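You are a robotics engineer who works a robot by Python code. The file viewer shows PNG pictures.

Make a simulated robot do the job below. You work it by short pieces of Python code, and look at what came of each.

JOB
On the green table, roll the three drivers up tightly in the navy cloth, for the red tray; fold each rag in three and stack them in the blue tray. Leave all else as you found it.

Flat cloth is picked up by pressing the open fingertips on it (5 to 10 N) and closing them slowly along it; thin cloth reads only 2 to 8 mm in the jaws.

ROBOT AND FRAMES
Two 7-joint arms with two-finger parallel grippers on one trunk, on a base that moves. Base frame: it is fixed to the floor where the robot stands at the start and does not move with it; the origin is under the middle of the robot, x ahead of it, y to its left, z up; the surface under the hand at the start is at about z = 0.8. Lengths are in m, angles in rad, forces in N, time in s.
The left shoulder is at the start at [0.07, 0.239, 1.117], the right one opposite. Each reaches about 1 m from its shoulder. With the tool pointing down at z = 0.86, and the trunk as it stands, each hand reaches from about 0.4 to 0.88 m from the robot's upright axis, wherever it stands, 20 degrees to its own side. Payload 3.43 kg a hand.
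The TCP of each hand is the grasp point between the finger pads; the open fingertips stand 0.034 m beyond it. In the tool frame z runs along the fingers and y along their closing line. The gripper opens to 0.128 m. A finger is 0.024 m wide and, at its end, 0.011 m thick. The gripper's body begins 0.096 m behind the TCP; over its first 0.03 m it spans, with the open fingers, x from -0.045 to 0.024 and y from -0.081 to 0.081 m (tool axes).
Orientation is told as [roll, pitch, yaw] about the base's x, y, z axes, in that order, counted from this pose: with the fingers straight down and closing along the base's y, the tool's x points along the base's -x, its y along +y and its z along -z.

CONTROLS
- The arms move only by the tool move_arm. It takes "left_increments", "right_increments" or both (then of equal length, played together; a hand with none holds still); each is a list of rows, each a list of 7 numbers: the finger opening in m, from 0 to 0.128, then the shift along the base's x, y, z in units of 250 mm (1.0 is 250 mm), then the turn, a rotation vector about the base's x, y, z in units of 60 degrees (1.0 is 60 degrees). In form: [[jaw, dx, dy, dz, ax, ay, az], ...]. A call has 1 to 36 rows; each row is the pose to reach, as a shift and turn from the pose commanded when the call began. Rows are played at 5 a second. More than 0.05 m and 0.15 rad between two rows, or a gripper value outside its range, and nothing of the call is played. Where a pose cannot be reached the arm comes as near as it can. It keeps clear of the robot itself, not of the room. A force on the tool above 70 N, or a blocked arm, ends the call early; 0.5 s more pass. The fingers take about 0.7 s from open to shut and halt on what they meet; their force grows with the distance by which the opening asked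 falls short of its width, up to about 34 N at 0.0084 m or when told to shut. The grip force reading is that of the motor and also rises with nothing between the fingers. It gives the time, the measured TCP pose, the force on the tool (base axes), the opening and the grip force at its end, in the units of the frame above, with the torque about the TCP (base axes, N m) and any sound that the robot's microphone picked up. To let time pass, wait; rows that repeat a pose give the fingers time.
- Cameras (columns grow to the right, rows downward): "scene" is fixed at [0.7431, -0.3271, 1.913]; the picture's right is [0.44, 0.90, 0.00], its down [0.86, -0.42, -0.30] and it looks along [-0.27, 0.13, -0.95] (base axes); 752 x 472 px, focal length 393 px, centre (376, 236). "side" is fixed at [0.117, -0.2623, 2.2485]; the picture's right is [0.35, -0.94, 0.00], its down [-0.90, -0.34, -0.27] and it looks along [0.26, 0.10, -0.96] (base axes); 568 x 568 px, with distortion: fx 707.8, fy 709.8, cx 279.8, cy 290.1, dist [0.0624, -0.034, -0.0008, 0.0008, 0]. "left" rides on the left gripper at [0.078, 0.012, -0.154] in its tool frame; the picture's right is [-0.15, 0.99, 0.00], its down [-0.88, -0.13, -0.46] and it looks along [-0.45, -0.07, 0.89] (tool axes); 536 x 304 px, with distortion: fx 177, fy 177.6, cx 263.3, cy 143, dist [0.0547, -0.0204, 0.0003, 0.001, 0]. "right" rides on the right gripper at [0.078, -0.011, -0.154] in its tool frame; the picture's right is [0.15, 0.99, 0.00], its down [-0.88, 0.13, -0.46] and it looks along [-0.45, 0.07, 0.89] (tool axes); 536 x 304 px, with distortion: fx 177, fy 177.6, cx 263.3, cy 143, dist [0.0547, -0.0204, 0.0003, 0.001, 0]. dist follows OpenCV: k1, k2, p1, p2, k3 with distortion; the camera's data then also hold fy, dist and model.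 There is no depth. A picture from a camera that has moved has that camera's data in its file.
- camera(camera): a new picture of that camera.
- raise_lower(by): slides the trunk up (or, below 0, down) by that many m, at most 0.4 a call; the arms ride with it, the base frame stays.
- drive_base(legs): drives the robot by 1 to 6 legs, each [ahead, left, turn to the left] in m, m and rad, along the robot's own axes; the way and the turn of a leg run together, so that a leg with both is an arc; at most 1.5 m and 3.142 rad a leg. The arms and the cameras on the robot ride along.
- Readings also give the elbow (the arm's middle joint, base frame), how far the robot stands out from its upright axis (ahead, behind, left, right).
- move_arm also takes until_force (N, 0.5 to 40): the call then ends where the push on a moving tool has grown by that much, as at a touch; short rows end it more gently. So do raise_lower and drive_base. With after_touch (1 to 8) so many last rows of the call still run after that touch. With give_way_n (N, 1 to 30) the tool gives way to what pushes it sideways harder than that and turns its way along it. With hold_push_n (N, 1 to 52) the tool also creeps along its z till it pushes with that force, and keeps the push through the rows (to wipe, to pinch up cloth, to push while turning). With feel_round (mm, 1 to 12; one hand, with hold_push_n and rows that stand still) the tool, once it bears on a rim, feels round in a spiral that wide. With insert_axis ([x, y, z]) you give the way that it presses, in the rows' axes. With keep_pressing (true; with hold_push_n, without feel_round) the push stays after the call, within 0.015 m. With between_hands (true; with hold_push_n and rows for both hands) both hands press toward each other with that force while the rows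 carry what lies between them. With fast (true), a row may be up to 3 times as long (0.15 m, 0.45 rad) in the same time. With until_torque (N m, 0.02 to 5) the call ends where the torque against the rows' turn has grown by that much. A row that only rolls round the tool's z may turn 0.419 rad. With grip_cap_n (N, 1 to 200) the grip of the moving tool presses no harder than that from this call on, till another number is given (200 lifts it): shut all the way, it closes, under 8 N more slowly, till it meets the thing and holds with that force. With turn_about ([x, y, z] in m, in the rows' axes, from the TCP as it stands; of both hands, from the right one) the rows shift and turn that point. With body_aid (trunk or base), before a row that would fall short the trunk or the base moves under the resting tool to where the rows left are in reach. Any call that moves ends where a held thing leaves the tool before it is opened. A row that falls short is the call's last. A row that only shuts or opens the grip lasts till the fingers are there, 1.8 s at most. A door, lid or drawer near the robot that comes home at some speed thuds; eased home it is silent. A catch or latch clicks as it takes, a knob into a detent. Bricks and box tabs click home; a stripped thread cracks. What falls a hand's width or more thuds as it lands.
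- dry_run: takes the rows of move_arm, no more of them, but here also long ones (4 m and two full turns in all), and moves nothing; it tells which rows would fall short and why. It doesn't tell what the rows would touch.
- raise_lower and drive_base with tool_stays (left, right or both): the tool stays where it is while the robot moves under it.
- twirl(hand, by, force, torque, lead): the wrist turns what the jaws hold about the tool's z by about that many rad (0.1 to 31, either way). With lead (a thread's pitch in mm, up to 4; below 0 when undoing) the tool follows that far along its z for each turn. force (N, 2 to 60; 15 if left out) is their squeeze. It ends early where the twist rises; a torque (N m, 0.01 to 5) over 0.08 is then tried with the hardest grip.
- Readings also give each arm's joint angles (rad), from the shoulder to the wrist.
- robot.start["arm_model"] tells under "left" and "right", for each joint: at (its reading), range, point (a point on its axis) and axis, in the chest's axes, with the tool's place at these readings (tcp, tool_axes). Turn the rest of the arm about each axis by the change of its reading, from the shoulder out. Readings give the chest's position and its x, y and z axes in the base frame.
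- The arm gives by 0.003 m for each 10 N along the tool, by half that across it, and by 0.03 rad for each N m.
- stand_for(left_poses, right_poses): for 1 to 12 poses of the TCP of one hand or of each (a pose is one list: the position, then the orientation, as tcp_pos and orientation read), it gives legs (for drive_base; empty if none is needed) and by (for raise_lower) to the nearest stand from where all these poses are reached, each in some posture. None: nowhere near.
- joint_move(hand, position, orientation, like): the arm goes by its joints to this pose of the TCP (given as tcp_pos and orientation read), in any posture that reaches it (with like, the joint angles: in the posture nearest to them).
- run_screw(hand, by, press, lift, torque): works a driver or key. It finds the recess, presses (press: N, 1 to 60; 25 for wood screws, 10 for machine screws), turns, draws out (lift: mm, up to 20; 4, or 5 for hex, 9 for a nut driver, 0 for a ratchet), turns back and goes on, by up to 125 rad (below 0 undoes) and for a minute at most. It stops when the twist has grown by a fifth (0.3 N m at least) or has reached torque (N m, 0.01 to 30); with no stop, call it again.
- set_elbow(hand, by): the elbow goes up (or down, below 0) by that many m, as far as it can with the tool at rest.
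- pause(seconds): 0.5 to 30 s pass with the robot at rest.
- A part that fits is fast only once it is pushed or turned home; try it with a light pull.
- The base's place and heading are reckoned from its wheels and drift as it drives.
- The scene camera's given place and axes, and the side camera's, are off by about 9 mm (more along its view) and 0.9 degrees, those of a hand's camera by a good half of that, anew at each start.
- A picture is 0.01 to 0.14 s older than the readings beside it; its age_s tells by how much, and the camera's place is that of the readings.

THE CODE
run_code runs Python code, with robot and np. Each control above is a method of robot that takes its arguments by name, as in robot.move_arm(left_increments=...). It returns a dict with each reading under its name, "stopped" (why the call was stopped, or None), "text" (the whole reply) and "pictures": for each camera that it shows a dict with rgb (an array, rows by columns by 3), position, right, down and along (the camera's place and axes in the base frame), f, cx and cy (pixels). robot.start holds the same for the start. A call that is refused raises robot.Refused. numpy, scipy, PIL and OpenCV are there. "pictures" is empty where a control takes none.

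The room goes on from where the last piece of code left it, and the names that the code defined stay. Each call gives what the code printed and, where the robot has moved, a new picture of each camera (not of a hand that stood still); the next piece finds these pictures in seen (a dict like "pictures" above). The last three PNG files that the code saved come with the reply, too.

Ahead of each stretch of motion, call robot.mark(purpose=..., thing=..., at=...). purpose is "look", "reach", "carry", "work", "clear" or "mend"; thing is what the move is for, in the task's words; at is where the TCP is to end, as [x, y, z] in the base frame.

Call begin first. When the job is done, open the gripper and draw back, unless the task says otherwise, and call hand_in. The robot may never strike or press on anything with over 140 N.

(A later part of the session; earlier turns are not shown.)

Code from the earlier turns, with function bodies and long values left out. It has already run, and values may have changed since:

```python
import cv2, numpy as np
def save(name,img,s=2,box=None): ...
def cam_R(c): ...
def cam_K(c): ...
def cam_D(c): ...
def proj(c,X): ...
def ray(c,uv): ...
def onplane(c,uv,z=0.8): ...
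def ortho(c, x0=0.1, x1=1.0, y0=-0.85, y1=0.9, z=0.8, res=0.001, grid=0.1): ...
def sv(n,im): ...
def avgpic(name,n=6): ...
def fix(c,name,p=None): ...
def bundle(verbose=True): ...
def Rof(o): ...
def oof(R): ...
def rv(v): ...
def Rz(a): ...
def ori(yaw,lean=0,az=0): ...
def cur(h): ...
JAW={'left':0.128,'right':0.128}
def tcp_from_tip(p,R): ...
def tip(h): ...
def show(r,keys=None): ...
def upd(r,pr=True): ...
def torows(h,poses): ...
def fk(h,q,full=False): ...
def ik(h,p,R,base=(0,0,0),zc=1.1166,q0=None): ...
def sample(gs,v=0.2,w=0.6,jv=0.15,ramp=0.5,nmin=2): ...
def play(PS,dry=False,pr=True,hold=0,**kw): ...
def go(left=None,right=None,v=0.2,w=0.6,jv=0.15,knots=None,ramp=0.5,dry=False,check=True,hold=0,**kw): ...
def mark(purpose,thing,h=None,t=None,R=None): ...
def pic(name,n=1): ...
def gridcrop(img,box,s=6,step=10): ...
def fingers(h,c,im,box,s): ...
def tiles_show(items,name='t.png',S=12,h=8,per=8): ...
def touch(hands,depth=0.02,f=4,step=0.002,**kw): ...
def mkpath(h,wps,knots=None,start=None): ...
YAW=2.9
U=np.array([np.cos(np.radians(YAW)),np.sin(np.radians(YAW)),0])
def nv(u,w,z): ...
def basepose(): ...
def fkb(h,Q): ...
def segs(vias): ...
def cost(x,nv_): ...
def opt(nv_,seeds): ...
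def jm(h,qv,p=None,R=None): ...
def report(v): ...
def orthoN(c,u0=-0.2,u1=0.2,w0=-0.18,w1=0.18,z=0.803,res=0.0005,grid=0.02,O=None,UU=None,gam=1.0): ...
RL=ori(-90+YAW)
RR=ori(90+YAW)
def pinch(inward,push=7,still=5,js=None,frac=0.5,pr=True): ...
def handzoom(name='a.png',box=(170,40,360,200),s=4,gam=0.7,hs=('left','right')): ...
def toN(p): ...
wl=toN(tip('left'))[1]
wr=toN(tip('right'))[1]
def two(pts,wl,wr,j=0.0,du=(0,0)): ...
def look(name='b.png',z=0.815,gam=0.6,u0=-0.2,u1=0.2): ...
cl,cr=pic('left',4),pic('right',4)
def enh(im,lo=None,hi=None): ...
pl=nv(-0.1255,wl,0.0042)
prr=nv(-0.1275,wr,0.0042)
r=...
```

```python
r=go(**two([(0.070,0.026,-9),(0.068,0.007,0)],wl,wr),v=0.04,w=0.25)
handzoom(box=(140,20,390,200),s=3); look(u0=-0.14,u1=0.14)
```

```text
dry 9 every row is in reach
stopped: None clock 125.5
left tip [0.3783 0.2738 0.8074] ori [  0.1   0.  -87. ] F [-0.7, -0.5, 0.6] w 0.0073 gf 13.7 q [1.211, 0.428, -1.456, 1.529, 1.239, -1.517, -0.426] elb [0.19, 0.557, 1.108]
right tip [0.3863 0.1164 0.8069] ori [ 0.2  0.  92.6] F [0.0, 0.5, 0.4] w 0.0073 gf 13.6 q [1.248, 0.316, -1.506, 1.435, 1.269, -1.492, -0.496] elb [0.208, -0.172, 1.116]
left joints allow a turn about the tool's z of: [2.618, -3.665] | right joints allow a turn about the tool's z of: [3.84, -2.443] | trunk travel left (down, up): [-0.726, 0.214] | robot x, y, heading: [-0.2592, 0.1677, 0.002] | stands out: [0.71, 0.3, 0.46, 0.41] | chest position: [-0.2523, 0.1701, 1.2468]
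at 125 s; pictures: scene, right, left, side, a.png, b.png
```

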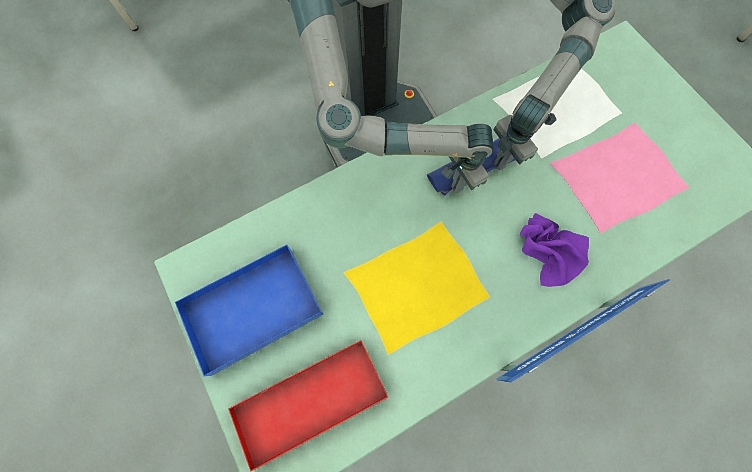

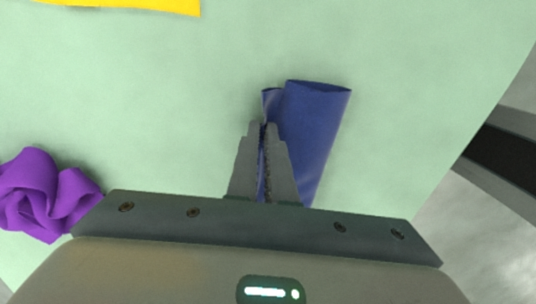

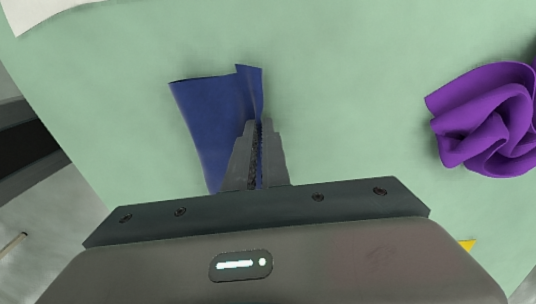

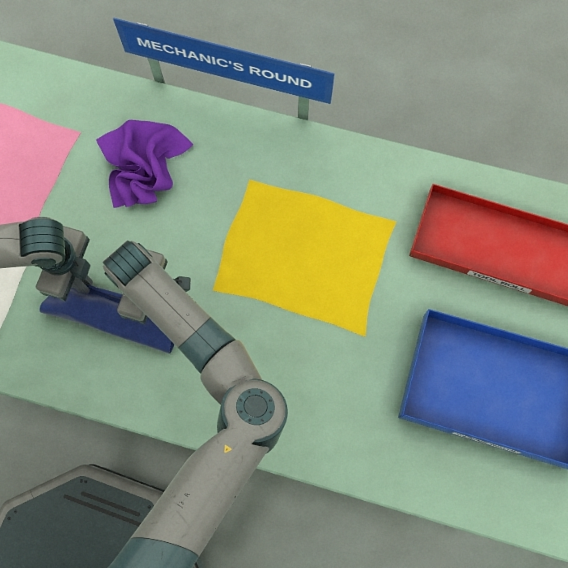

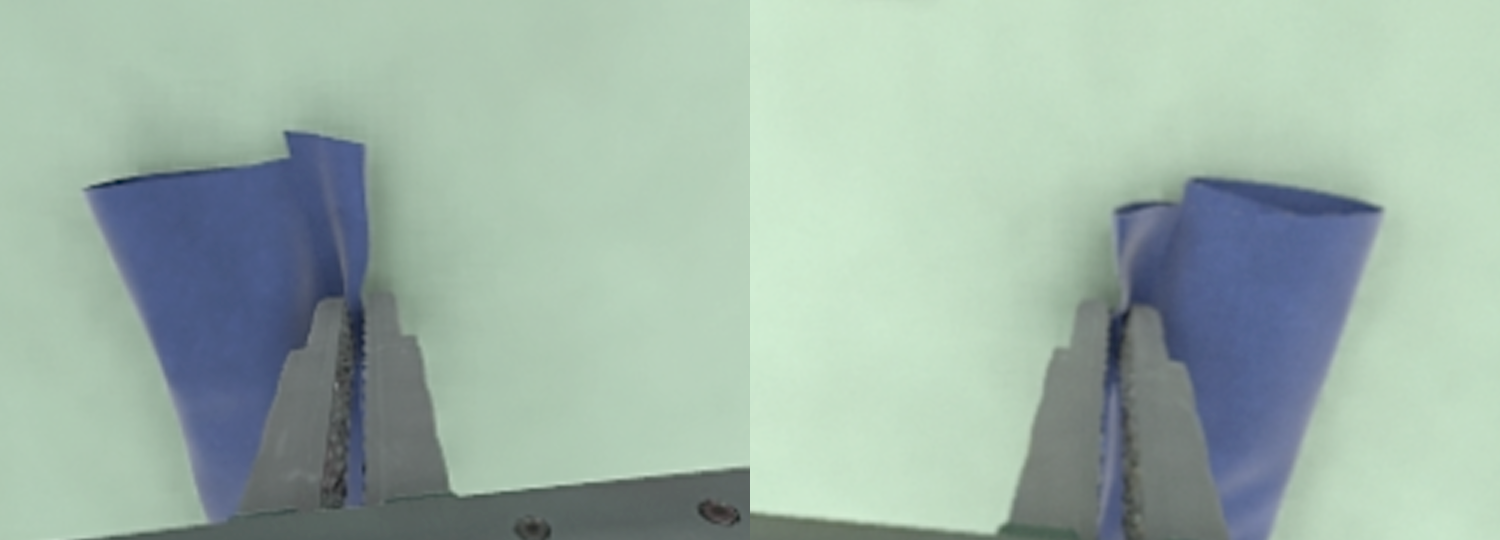

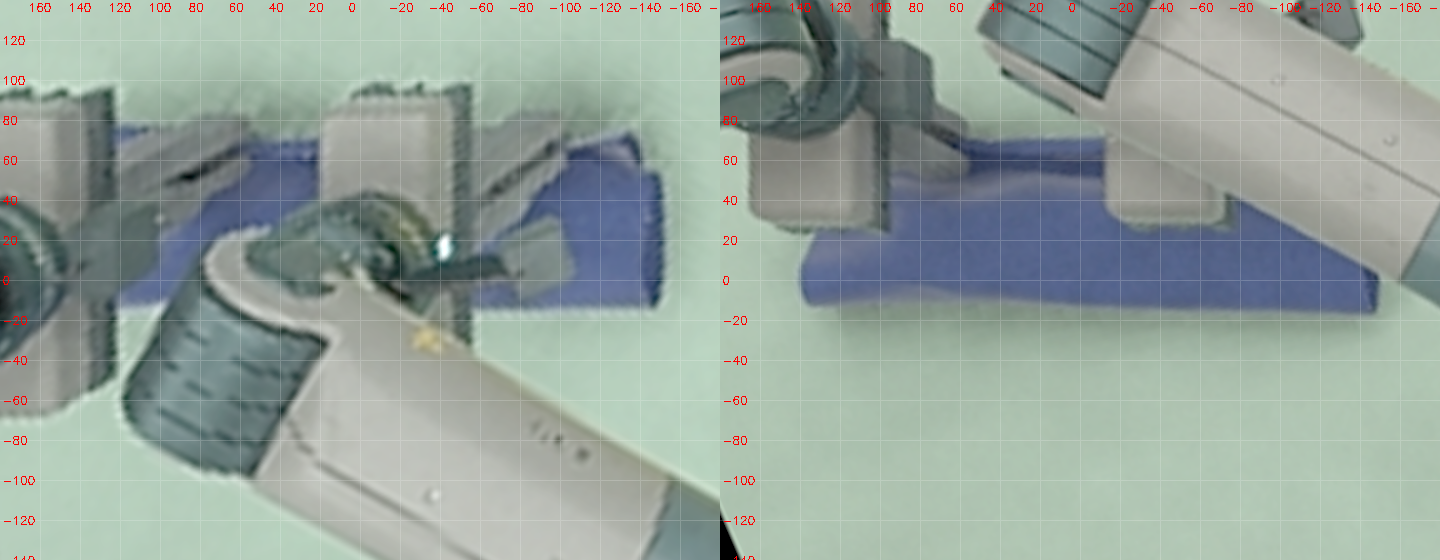

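```python
r=go(**two([(0.068,0.0052,0)],wl,wr,du=(0.003,0.016)),v=0.025)
handzoom(box=(140,20,390,200),s=3); look(u0=-0.14,u1=0.14)
```

```text
dry 6 every row is in reach
stopped: None clock 127.0
left tip [0.3808 0.2745 0.8049] ori [  0.1  -0.1 -86.9] F [-1.1, -0.7, 0.3] w 0.0073 gf 13.8 q [1.208, 0.424, -1.456, 1.517, 1.239, -1.511, -0.435] elb [0.19, 0.556, 1.107]
right tip [0.4012 0.1175 0.8053] ori [-0.1  0.3 93.2] F [-0.4, 0.5, 0.5] w 0.0073 gf 14.3 q [1.251, 0.293, -1.504, 1.374, 1.269, -1.484, -0.543] elb [0.211, -0.162, 1.118]
left joints allow a turn about the tool's z of: [2.618, -3.84] | right joints allow a turn about the tool's z of: [4.014, -2.443] | trunk travel left (down, up): [-0.726, 0.214] | robot x, y, heading: [-0.2592, 0.1677, 0.002] | stands out: [0.72, 0.3, 0.46, 0.41] | chest position: [-0.2522, 0.1701, 1.2468]
at 127 s; pictures: scene, right, side, a.png, b.png
```

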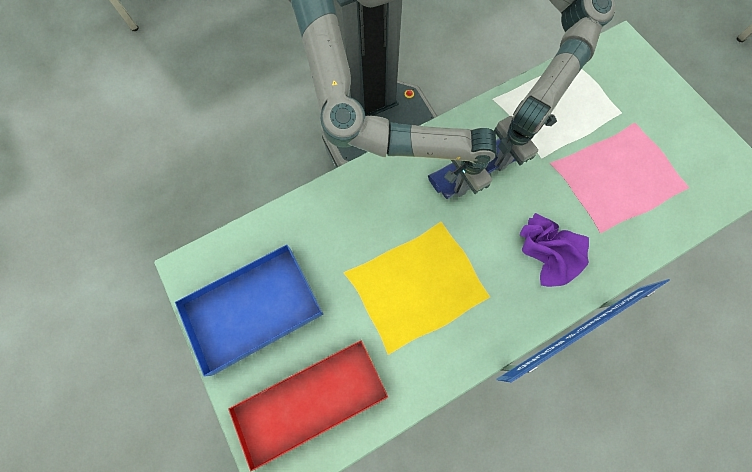

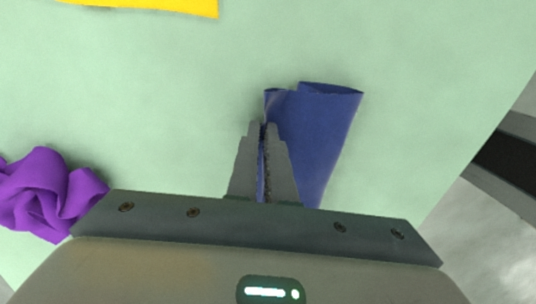

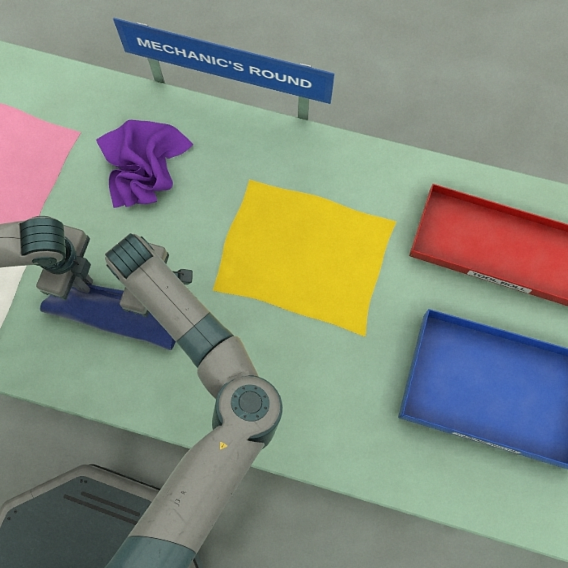

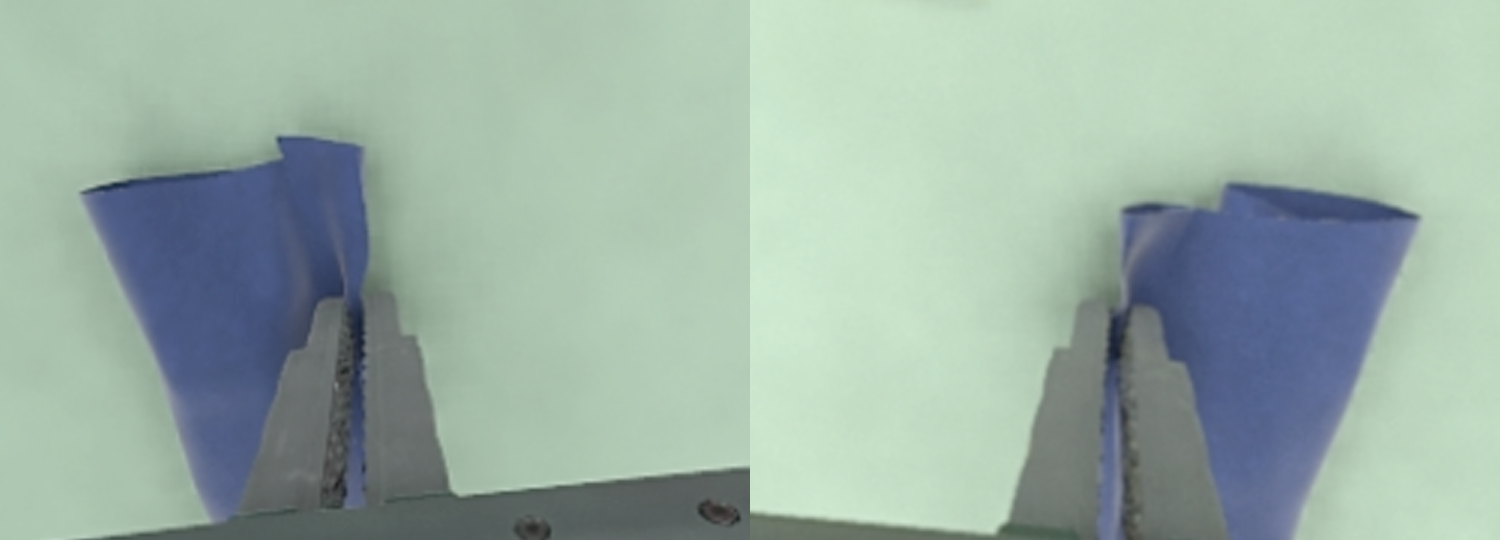

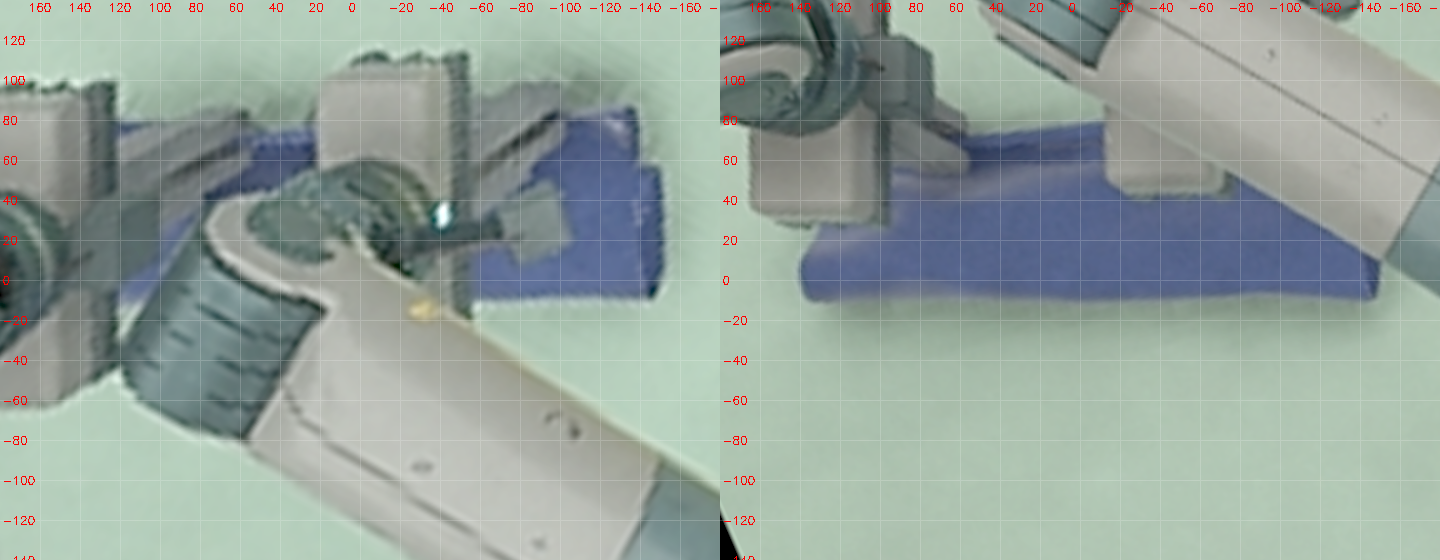

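```python
ul=toN(tip('left'))[0]; ur=toN(tip('right'))[0]
mark('work','navy cloth end',t=nv(ul+0.04,wl,0.005),R=RL)
PS={}
for h,u0,w_,R in (('left',ul,wl,RL),('right',ur,wr,RR)):
    PS[h]=[(tcp_from_tip(nv(u0+d,w_,z),R),R,j) for d,z,j in [(0.002,0.0046,0.0),(0.006,0.0042,0.014),(0.011,0.004,0.022),(0.018,0.004,0.026),(0.026,0.004,0.026),(0.034,0.004,0.026),(0.042,0.005,0.026),(0.048,0.009,0.026),(0.052,0.02,0.03)]]
r=play(PS,pr=False); print(r['stopped'])
mark('clear','navy cloth end',t=nv(0.10,0.2,0.14),R=RL)
r=go(left=[(nv(0.12,wl+0.02,0.06),RL,0.035),(nv(0.08,0.21,0.15),RL,0.04)],right=[(nv(0.12,wr,0.06),RR,0.05),(nv(0.045,-0.03,0.085),RR,0.09)],v=0.15)
handzoom(box=(140,20,390,200),s=3); look(u0=-0.1,u1=0.18)
```

```text
None
dry 10 every row is in reach
stopped: None clock 131.8
left tip [0.3834 0.4126 0.9496] ori [ -0.1   0.3 -87.1] F [-1.1, -0.3, 0.1] w 0.04 gf 0.1 q [1.395, 0.703, -1.363, 1.665, 1.44, -1.679, -0.579] elb [0.155, 0.662, 1.192]
right tip [0.3607 0.1707 0.8853] ori [-0.3  0.1 93.1] F [-0.1, -0.1, 0.1] w 0.0885 gf 0.0 q [1.347, 0.248, -1.477, 1.536, 1.344, -1.597, -0.351] elb [0.225, -0.143, 1.156]
left joints allow a turn about the tool's z of: [2.269, -3.665] | right joints allow a turn about the tool's z of: [3.491, -2.618] | trunk travel left (down, up): [-0.726, 0.214] | robot x, y, heading: [-0.2592, 0.1677, 0.002] | stands out: [0.71, 0.3, 0.57, 0.38] | chest position: [-0.2524, 0.1711, 1.246]
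at 132 s; pictures: scene, right, left, side, a.png, b.png
```

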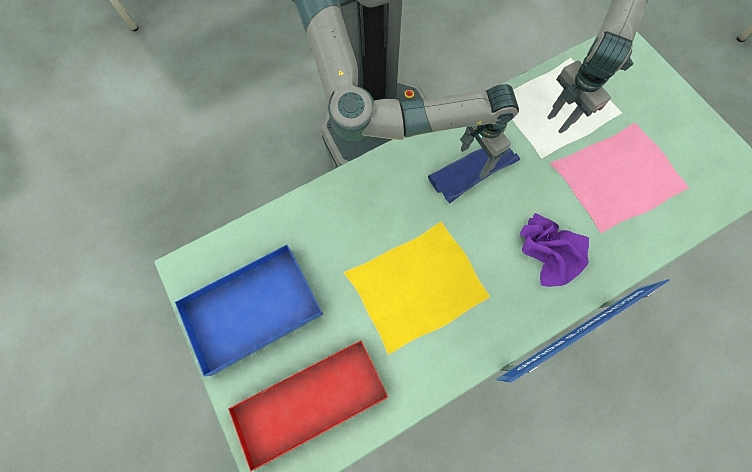

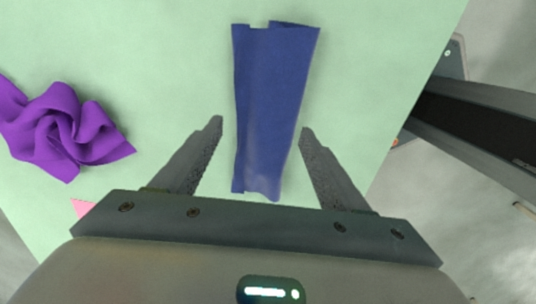

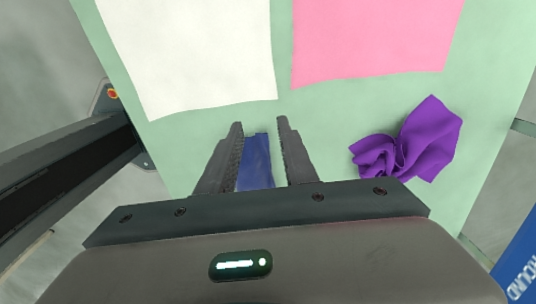

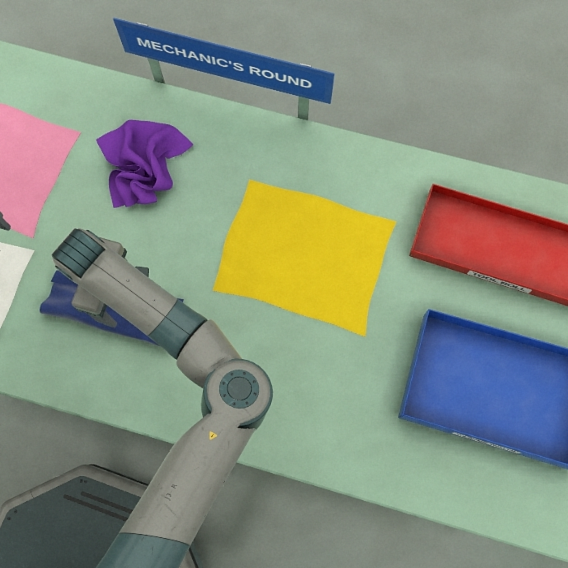

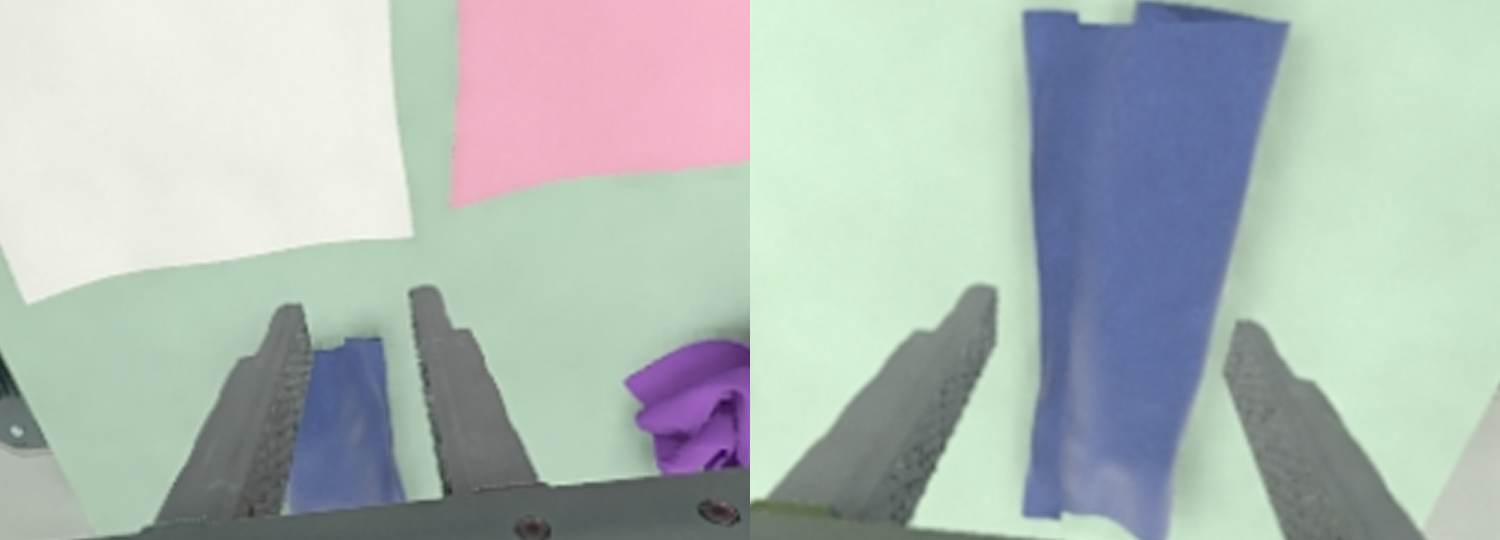

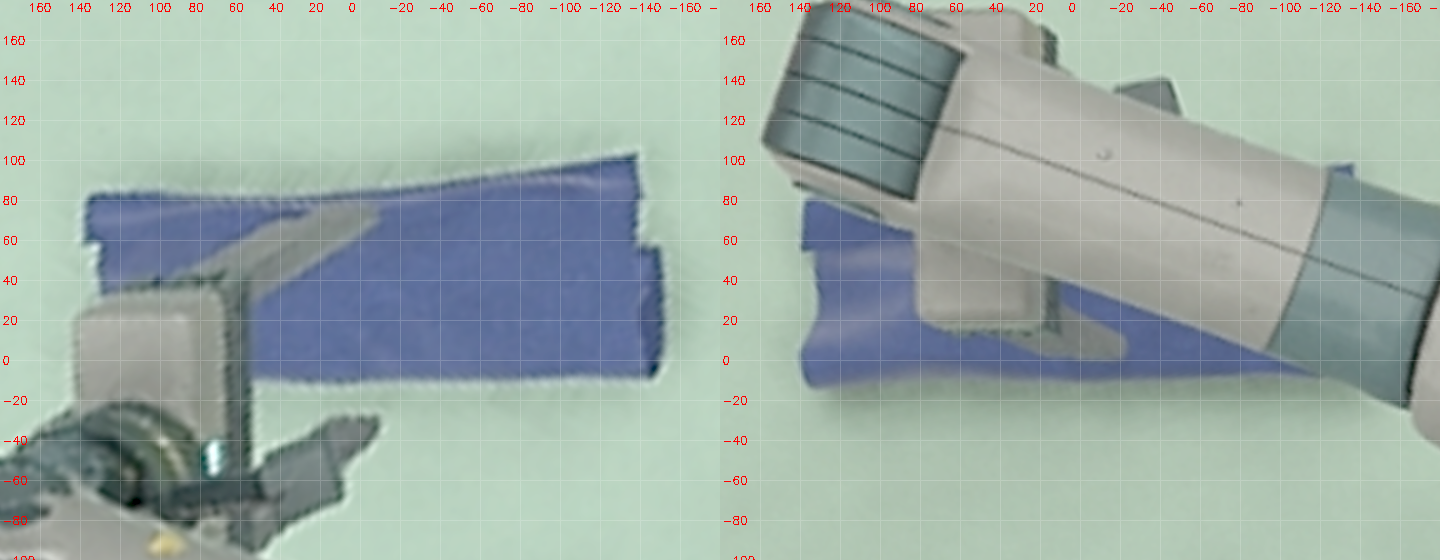

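```python
cl,cr=pic('left',6),pic('right',6)
sv('a.png',np.hstack([orthoN(cr,-0.04,0.14,z=z,gam=0.6,res=0.0004) for z in (0.802,0.815)]))
sv('b.png',np.hstack([enh(gridcrop(cl['rgb'],(210,110,300,200),10)),enh(gridcrop(cr['rgb'],(215,15,335,195),5))]))
```

```text
at 132 s; pictures: a.png, b.png
```

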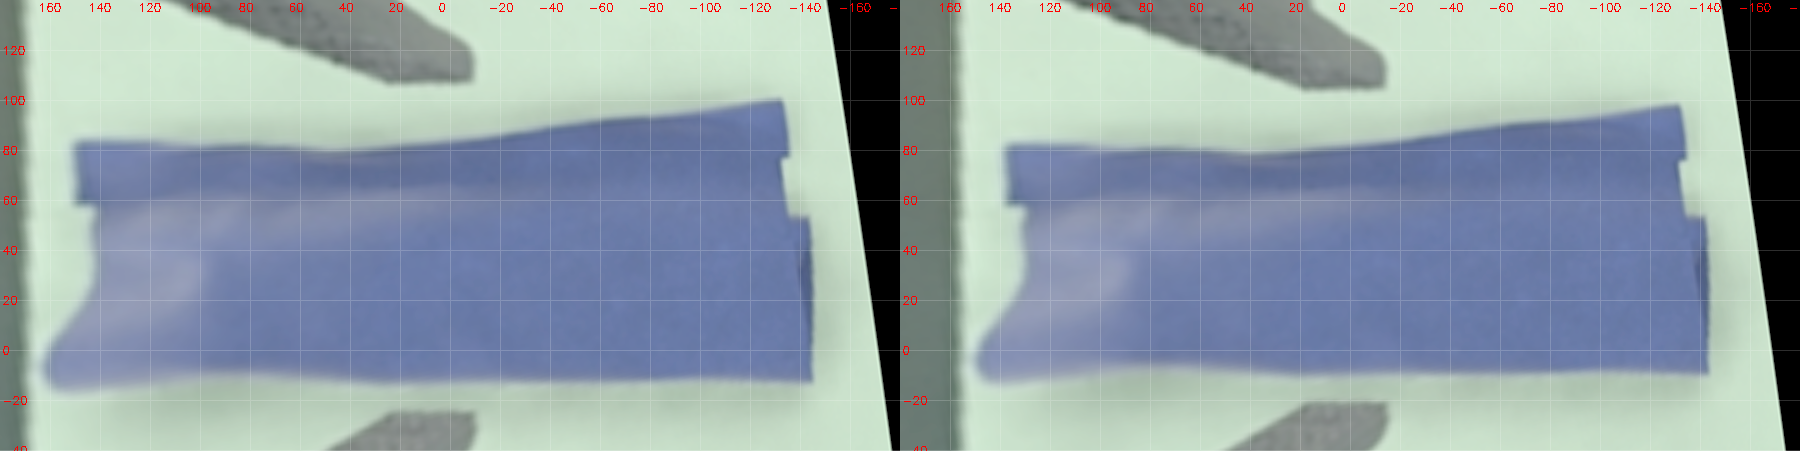

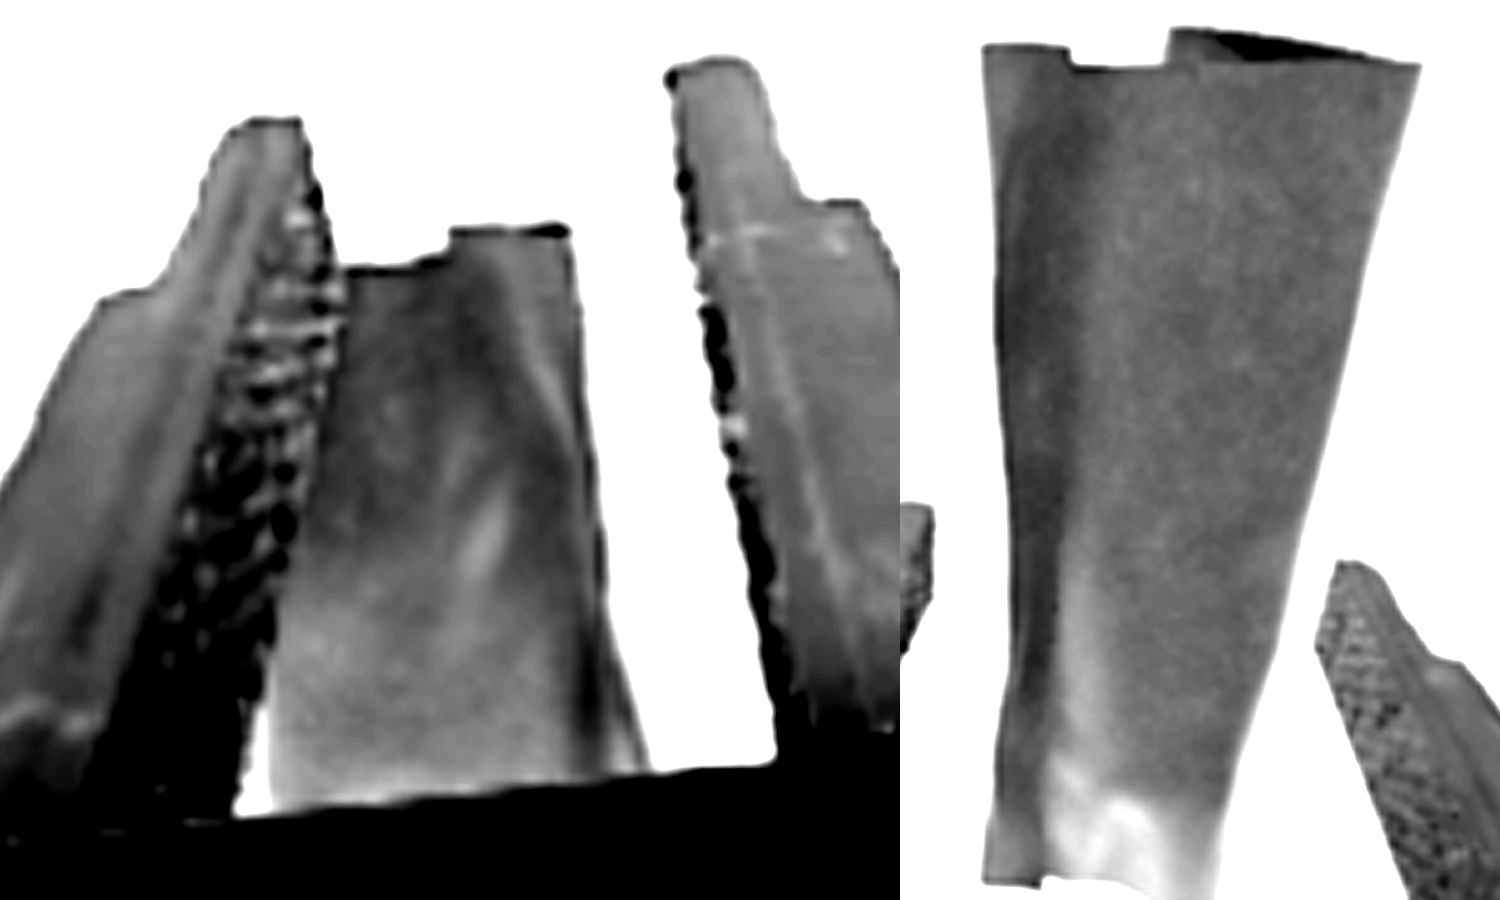

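```python
tg=nv(0.023,0.032,0.0048)
mark('reach','navy tool roll',t=tg,R=RR)
r=go(right=[(tg+[0,0,0.045],RR,0.083),(tg,RR,0.082)],v=0.09,pr=False)
print(r['right_ft_force'],toN(tip('right')))
p,R,_=cur('right')
r=play({'right':[(p,R,j) for j in (0.075,0.068,0.0,0.0)]},grip_cap_n=16)
handzoom(box=(140,20,390,200),s=3); look(u0=-0.1,u1=0.18)
```

```text
dry 10 every row is in reach
[-0.1, 0.4, -0.1] [0.023  0.032  0.0046]
stopped: None clock 136.6
left tip [0.3835 0.4129 0.9498] ori [ -0.2   0.3 -87.1] F [-0.4, -0.6, -0.7] w 0.04 gf 0.1 q [1.395, 0.702, -1.363, 1.663, 1.44, -1.681, -0.579] elb [0.155, 0.662, 1.192]
right tip [0.3344 0.2313 0.8058] ori [ 0.1 -0.1 93.2] F [0.2, -0.2, 2.4] w 0.0501 gf 16.1 q [1.234, 0.119, -1.534, 1.438, 1.237, -1.52, -0.304] elb [0.217, -0.088, 1.106]
right joints allow a turn about the tool's z of: [3.665, -2.618] | trunk travel left (down, up): [-0.726, 0.214] | robot x, y, heading: [-0.2592, 0.1677, 0.002] | stands out: [0.71, 0.3, 0.57, 0.32] | chest position: [-0.2527, 0.1712, 1.246]
at 137 s; pictures: scene, right, side, a.png, b.png
```

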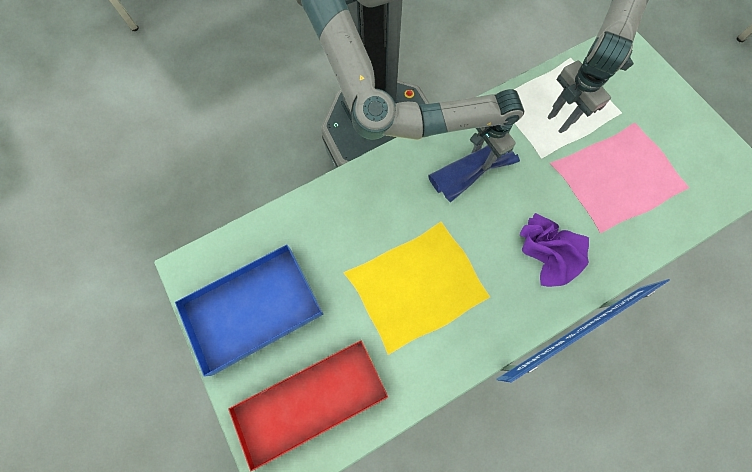

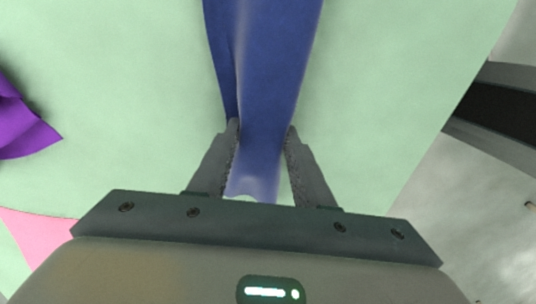

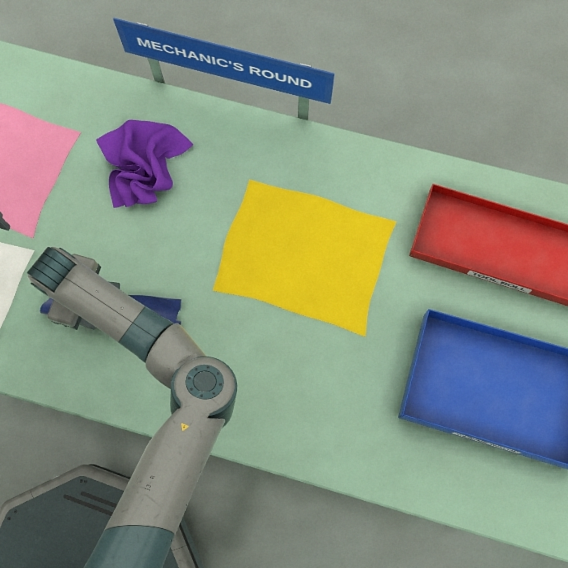

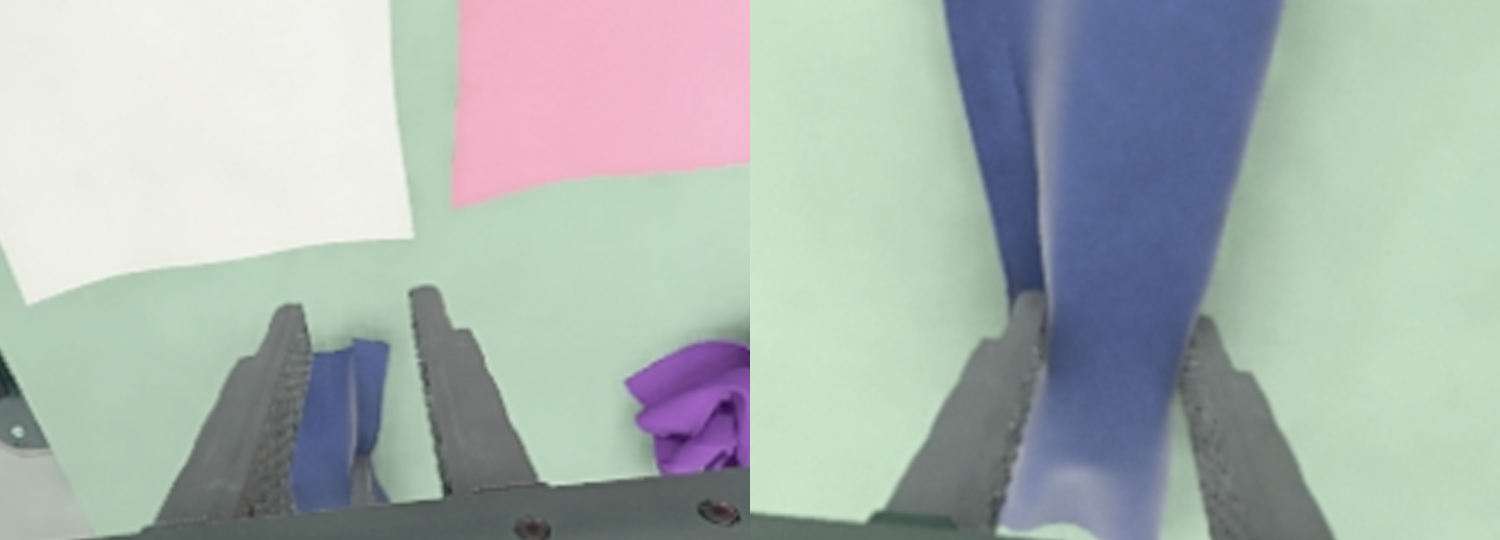

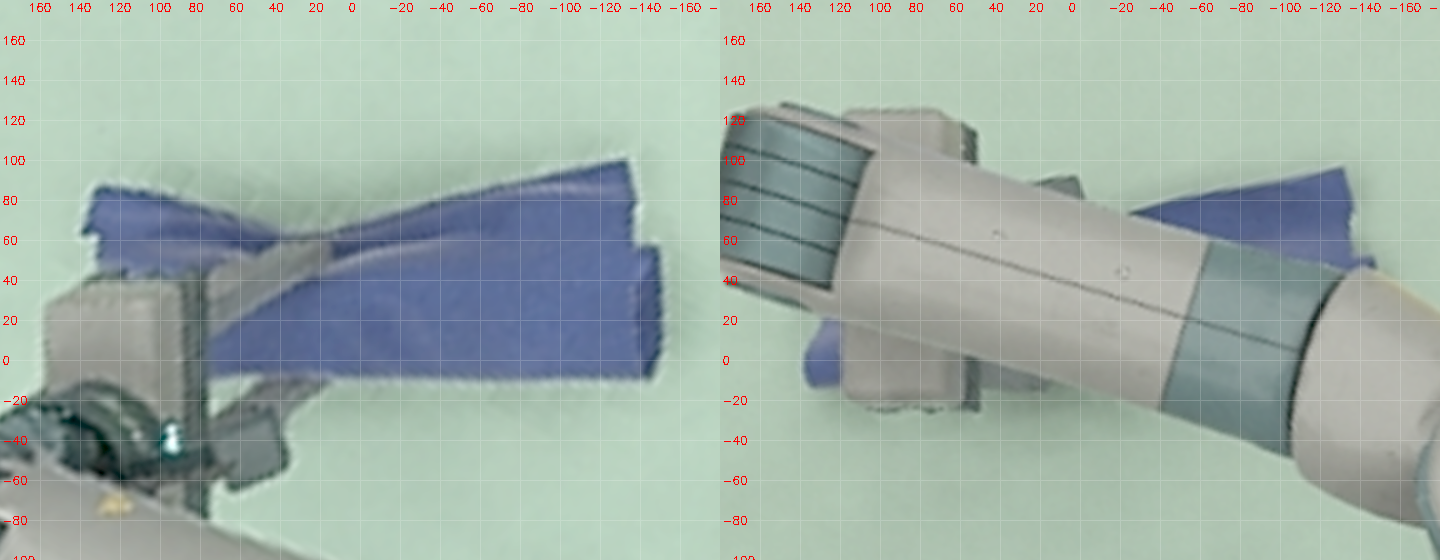

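```python
mark('carry','navy tool roll',t=[0.75,-0.49,0.85])
t0=tip('right')
r=go(right=[(t0+[0,0,0.04],None,0.0),(t0+[0.06,-0.08,0.115],ori(91.5),0.0)],v=0.1)
def zoomat(c,P,half=0.17,s=None,gam=0.6,size=700):
    uv=proj(c,np.array(P,float)); d=np.linalg.norm(np.array(P)-c['position']); hp=half*c['f']/d; S=size/(2*hp)
    M=np.array([[1/S,0,uv[0]-hp],[0,1/S,uv[1]-hp]]); t=cv2.warpAffine(c['rgb'],M,(size,size),flags=cv2.INTER_CUBIC|cv2.WARP_INVERSE_MAP)
    return (255*(t/255.)**gam).astype(np.uint8)
P0=tip('right')+[0,-0.035,0]
sv('a.png',np.hstack([zoomat(pic(c,4),P0) for c in ('scene','side')]))
```

```text
dry 12 every row is in reach
stopped: stopped in row 6 (right hand): the held thing left the tool; the commanded pose is now the measured one clock 138.1
left tip [0.3835 0.4128 0.9499] ori [ -0.2   0.3 -87.1] F [-0.5, -0.5, -0.1] w 0.04 gf 0.1 q [1.395, 0.703, -1.363, 1.663, 1.44, -1.679, -0.579] elb [0.155, 0.662, 1.192]
right tip [0.34   0.2237 0.8708] ori [ 0.  -0.2 93. ] F [-0.3, 0.1, -0.5] w 0.0241 gf 0.1 q [1.321, 0.145, -1.489, 1.501, 1.318, -1.592, -0.281] elb [0.228, -0.099, 1.143]
right joints allow a turn about the tool's z of: [3.491, -2.618] | trunk travel left (down, up): [-0.727, 0.213] | robot x, y, heading: [-0.2592, 0.1677, 0.002] | stands out: [0.71, 0.3, 0.57, 0.33] | chest position: [-0.2524, 0.171, 1.2463] | stopped in row 6 (right hand): the held thing left the tool; the commanded pose is now the measured one
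at 138 s; pictures: scene, right, side, a.png
```

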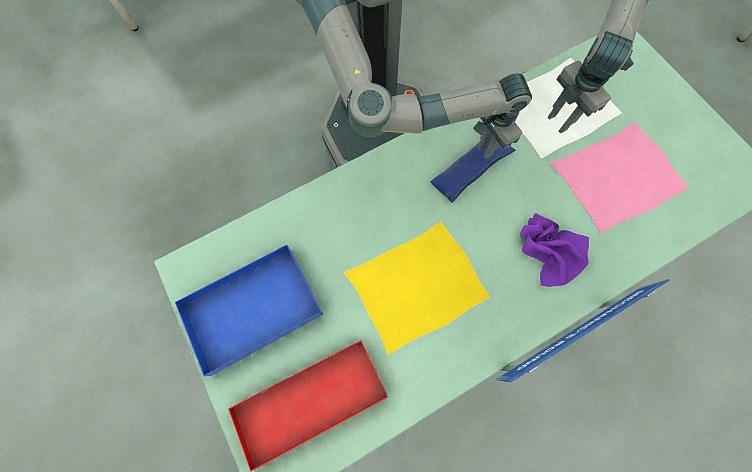

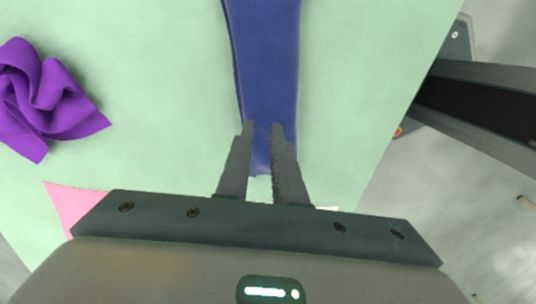

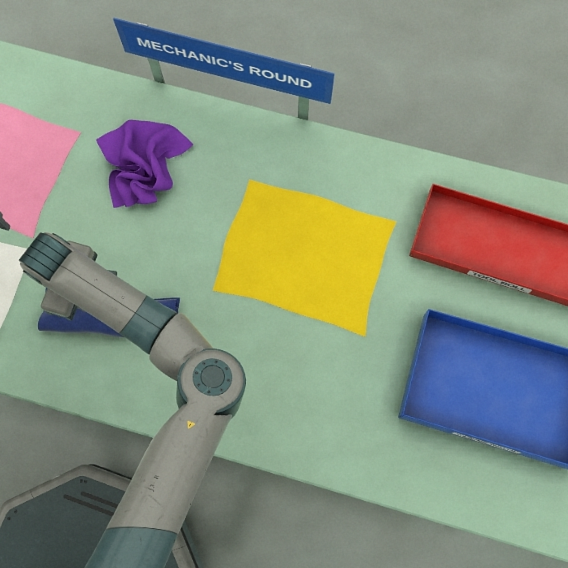

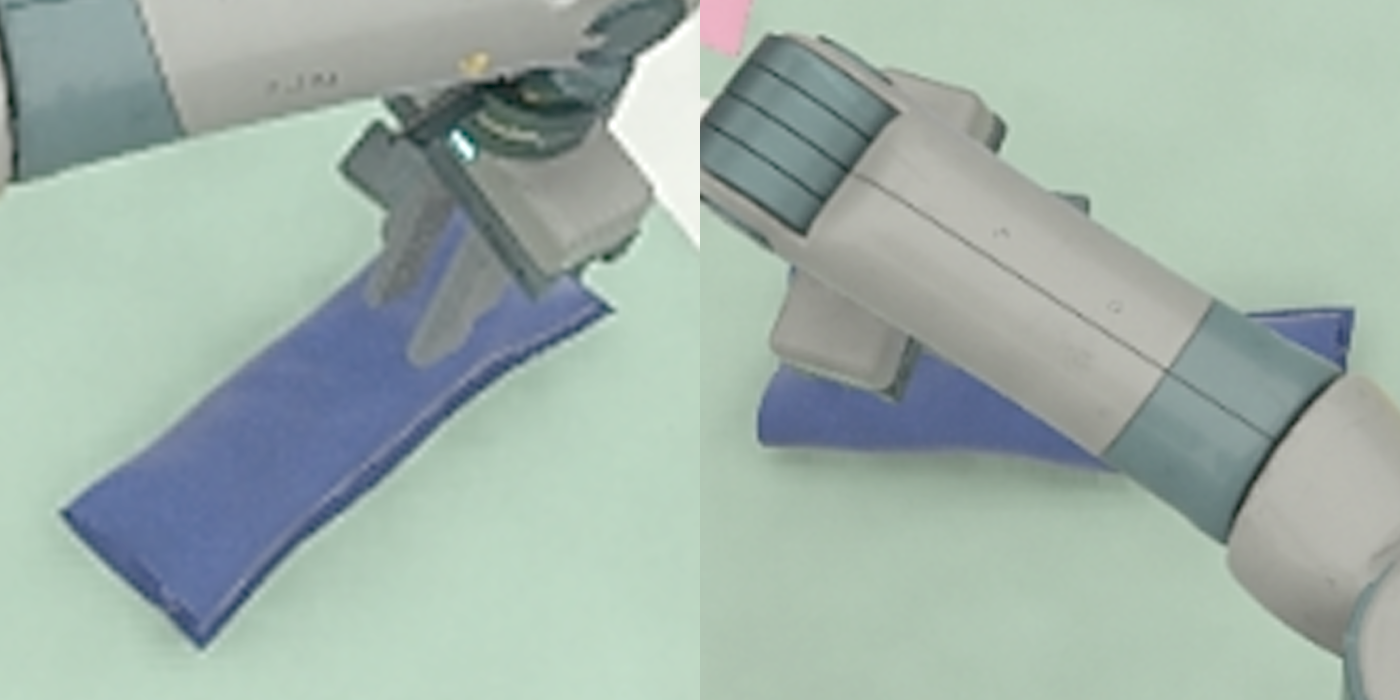

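```python
JAW['right']=0.024
cl,cr,cs=pic('left',6),pic('right',6),pic('scene',6)
sv('a.png',np.hstack([orthoN(c,-0.08,0.14,z=0.812,gam=0.6,res=0.0004) for c in (cr,cs)]))
sv('b.png',np.hstack([enh(gridcrop(cl['rgb'],(200,110,300,200),10)),enh(gridcrop(cr['rgb'],(200,0,330,180),5))]))
sv('c.png',enh(orthoN(cs,-0.08,0.14,z=0.812,res=0.00025,grid=0)))
```

```text
at 139 s; pictures: a.png, b.png, c.png
```

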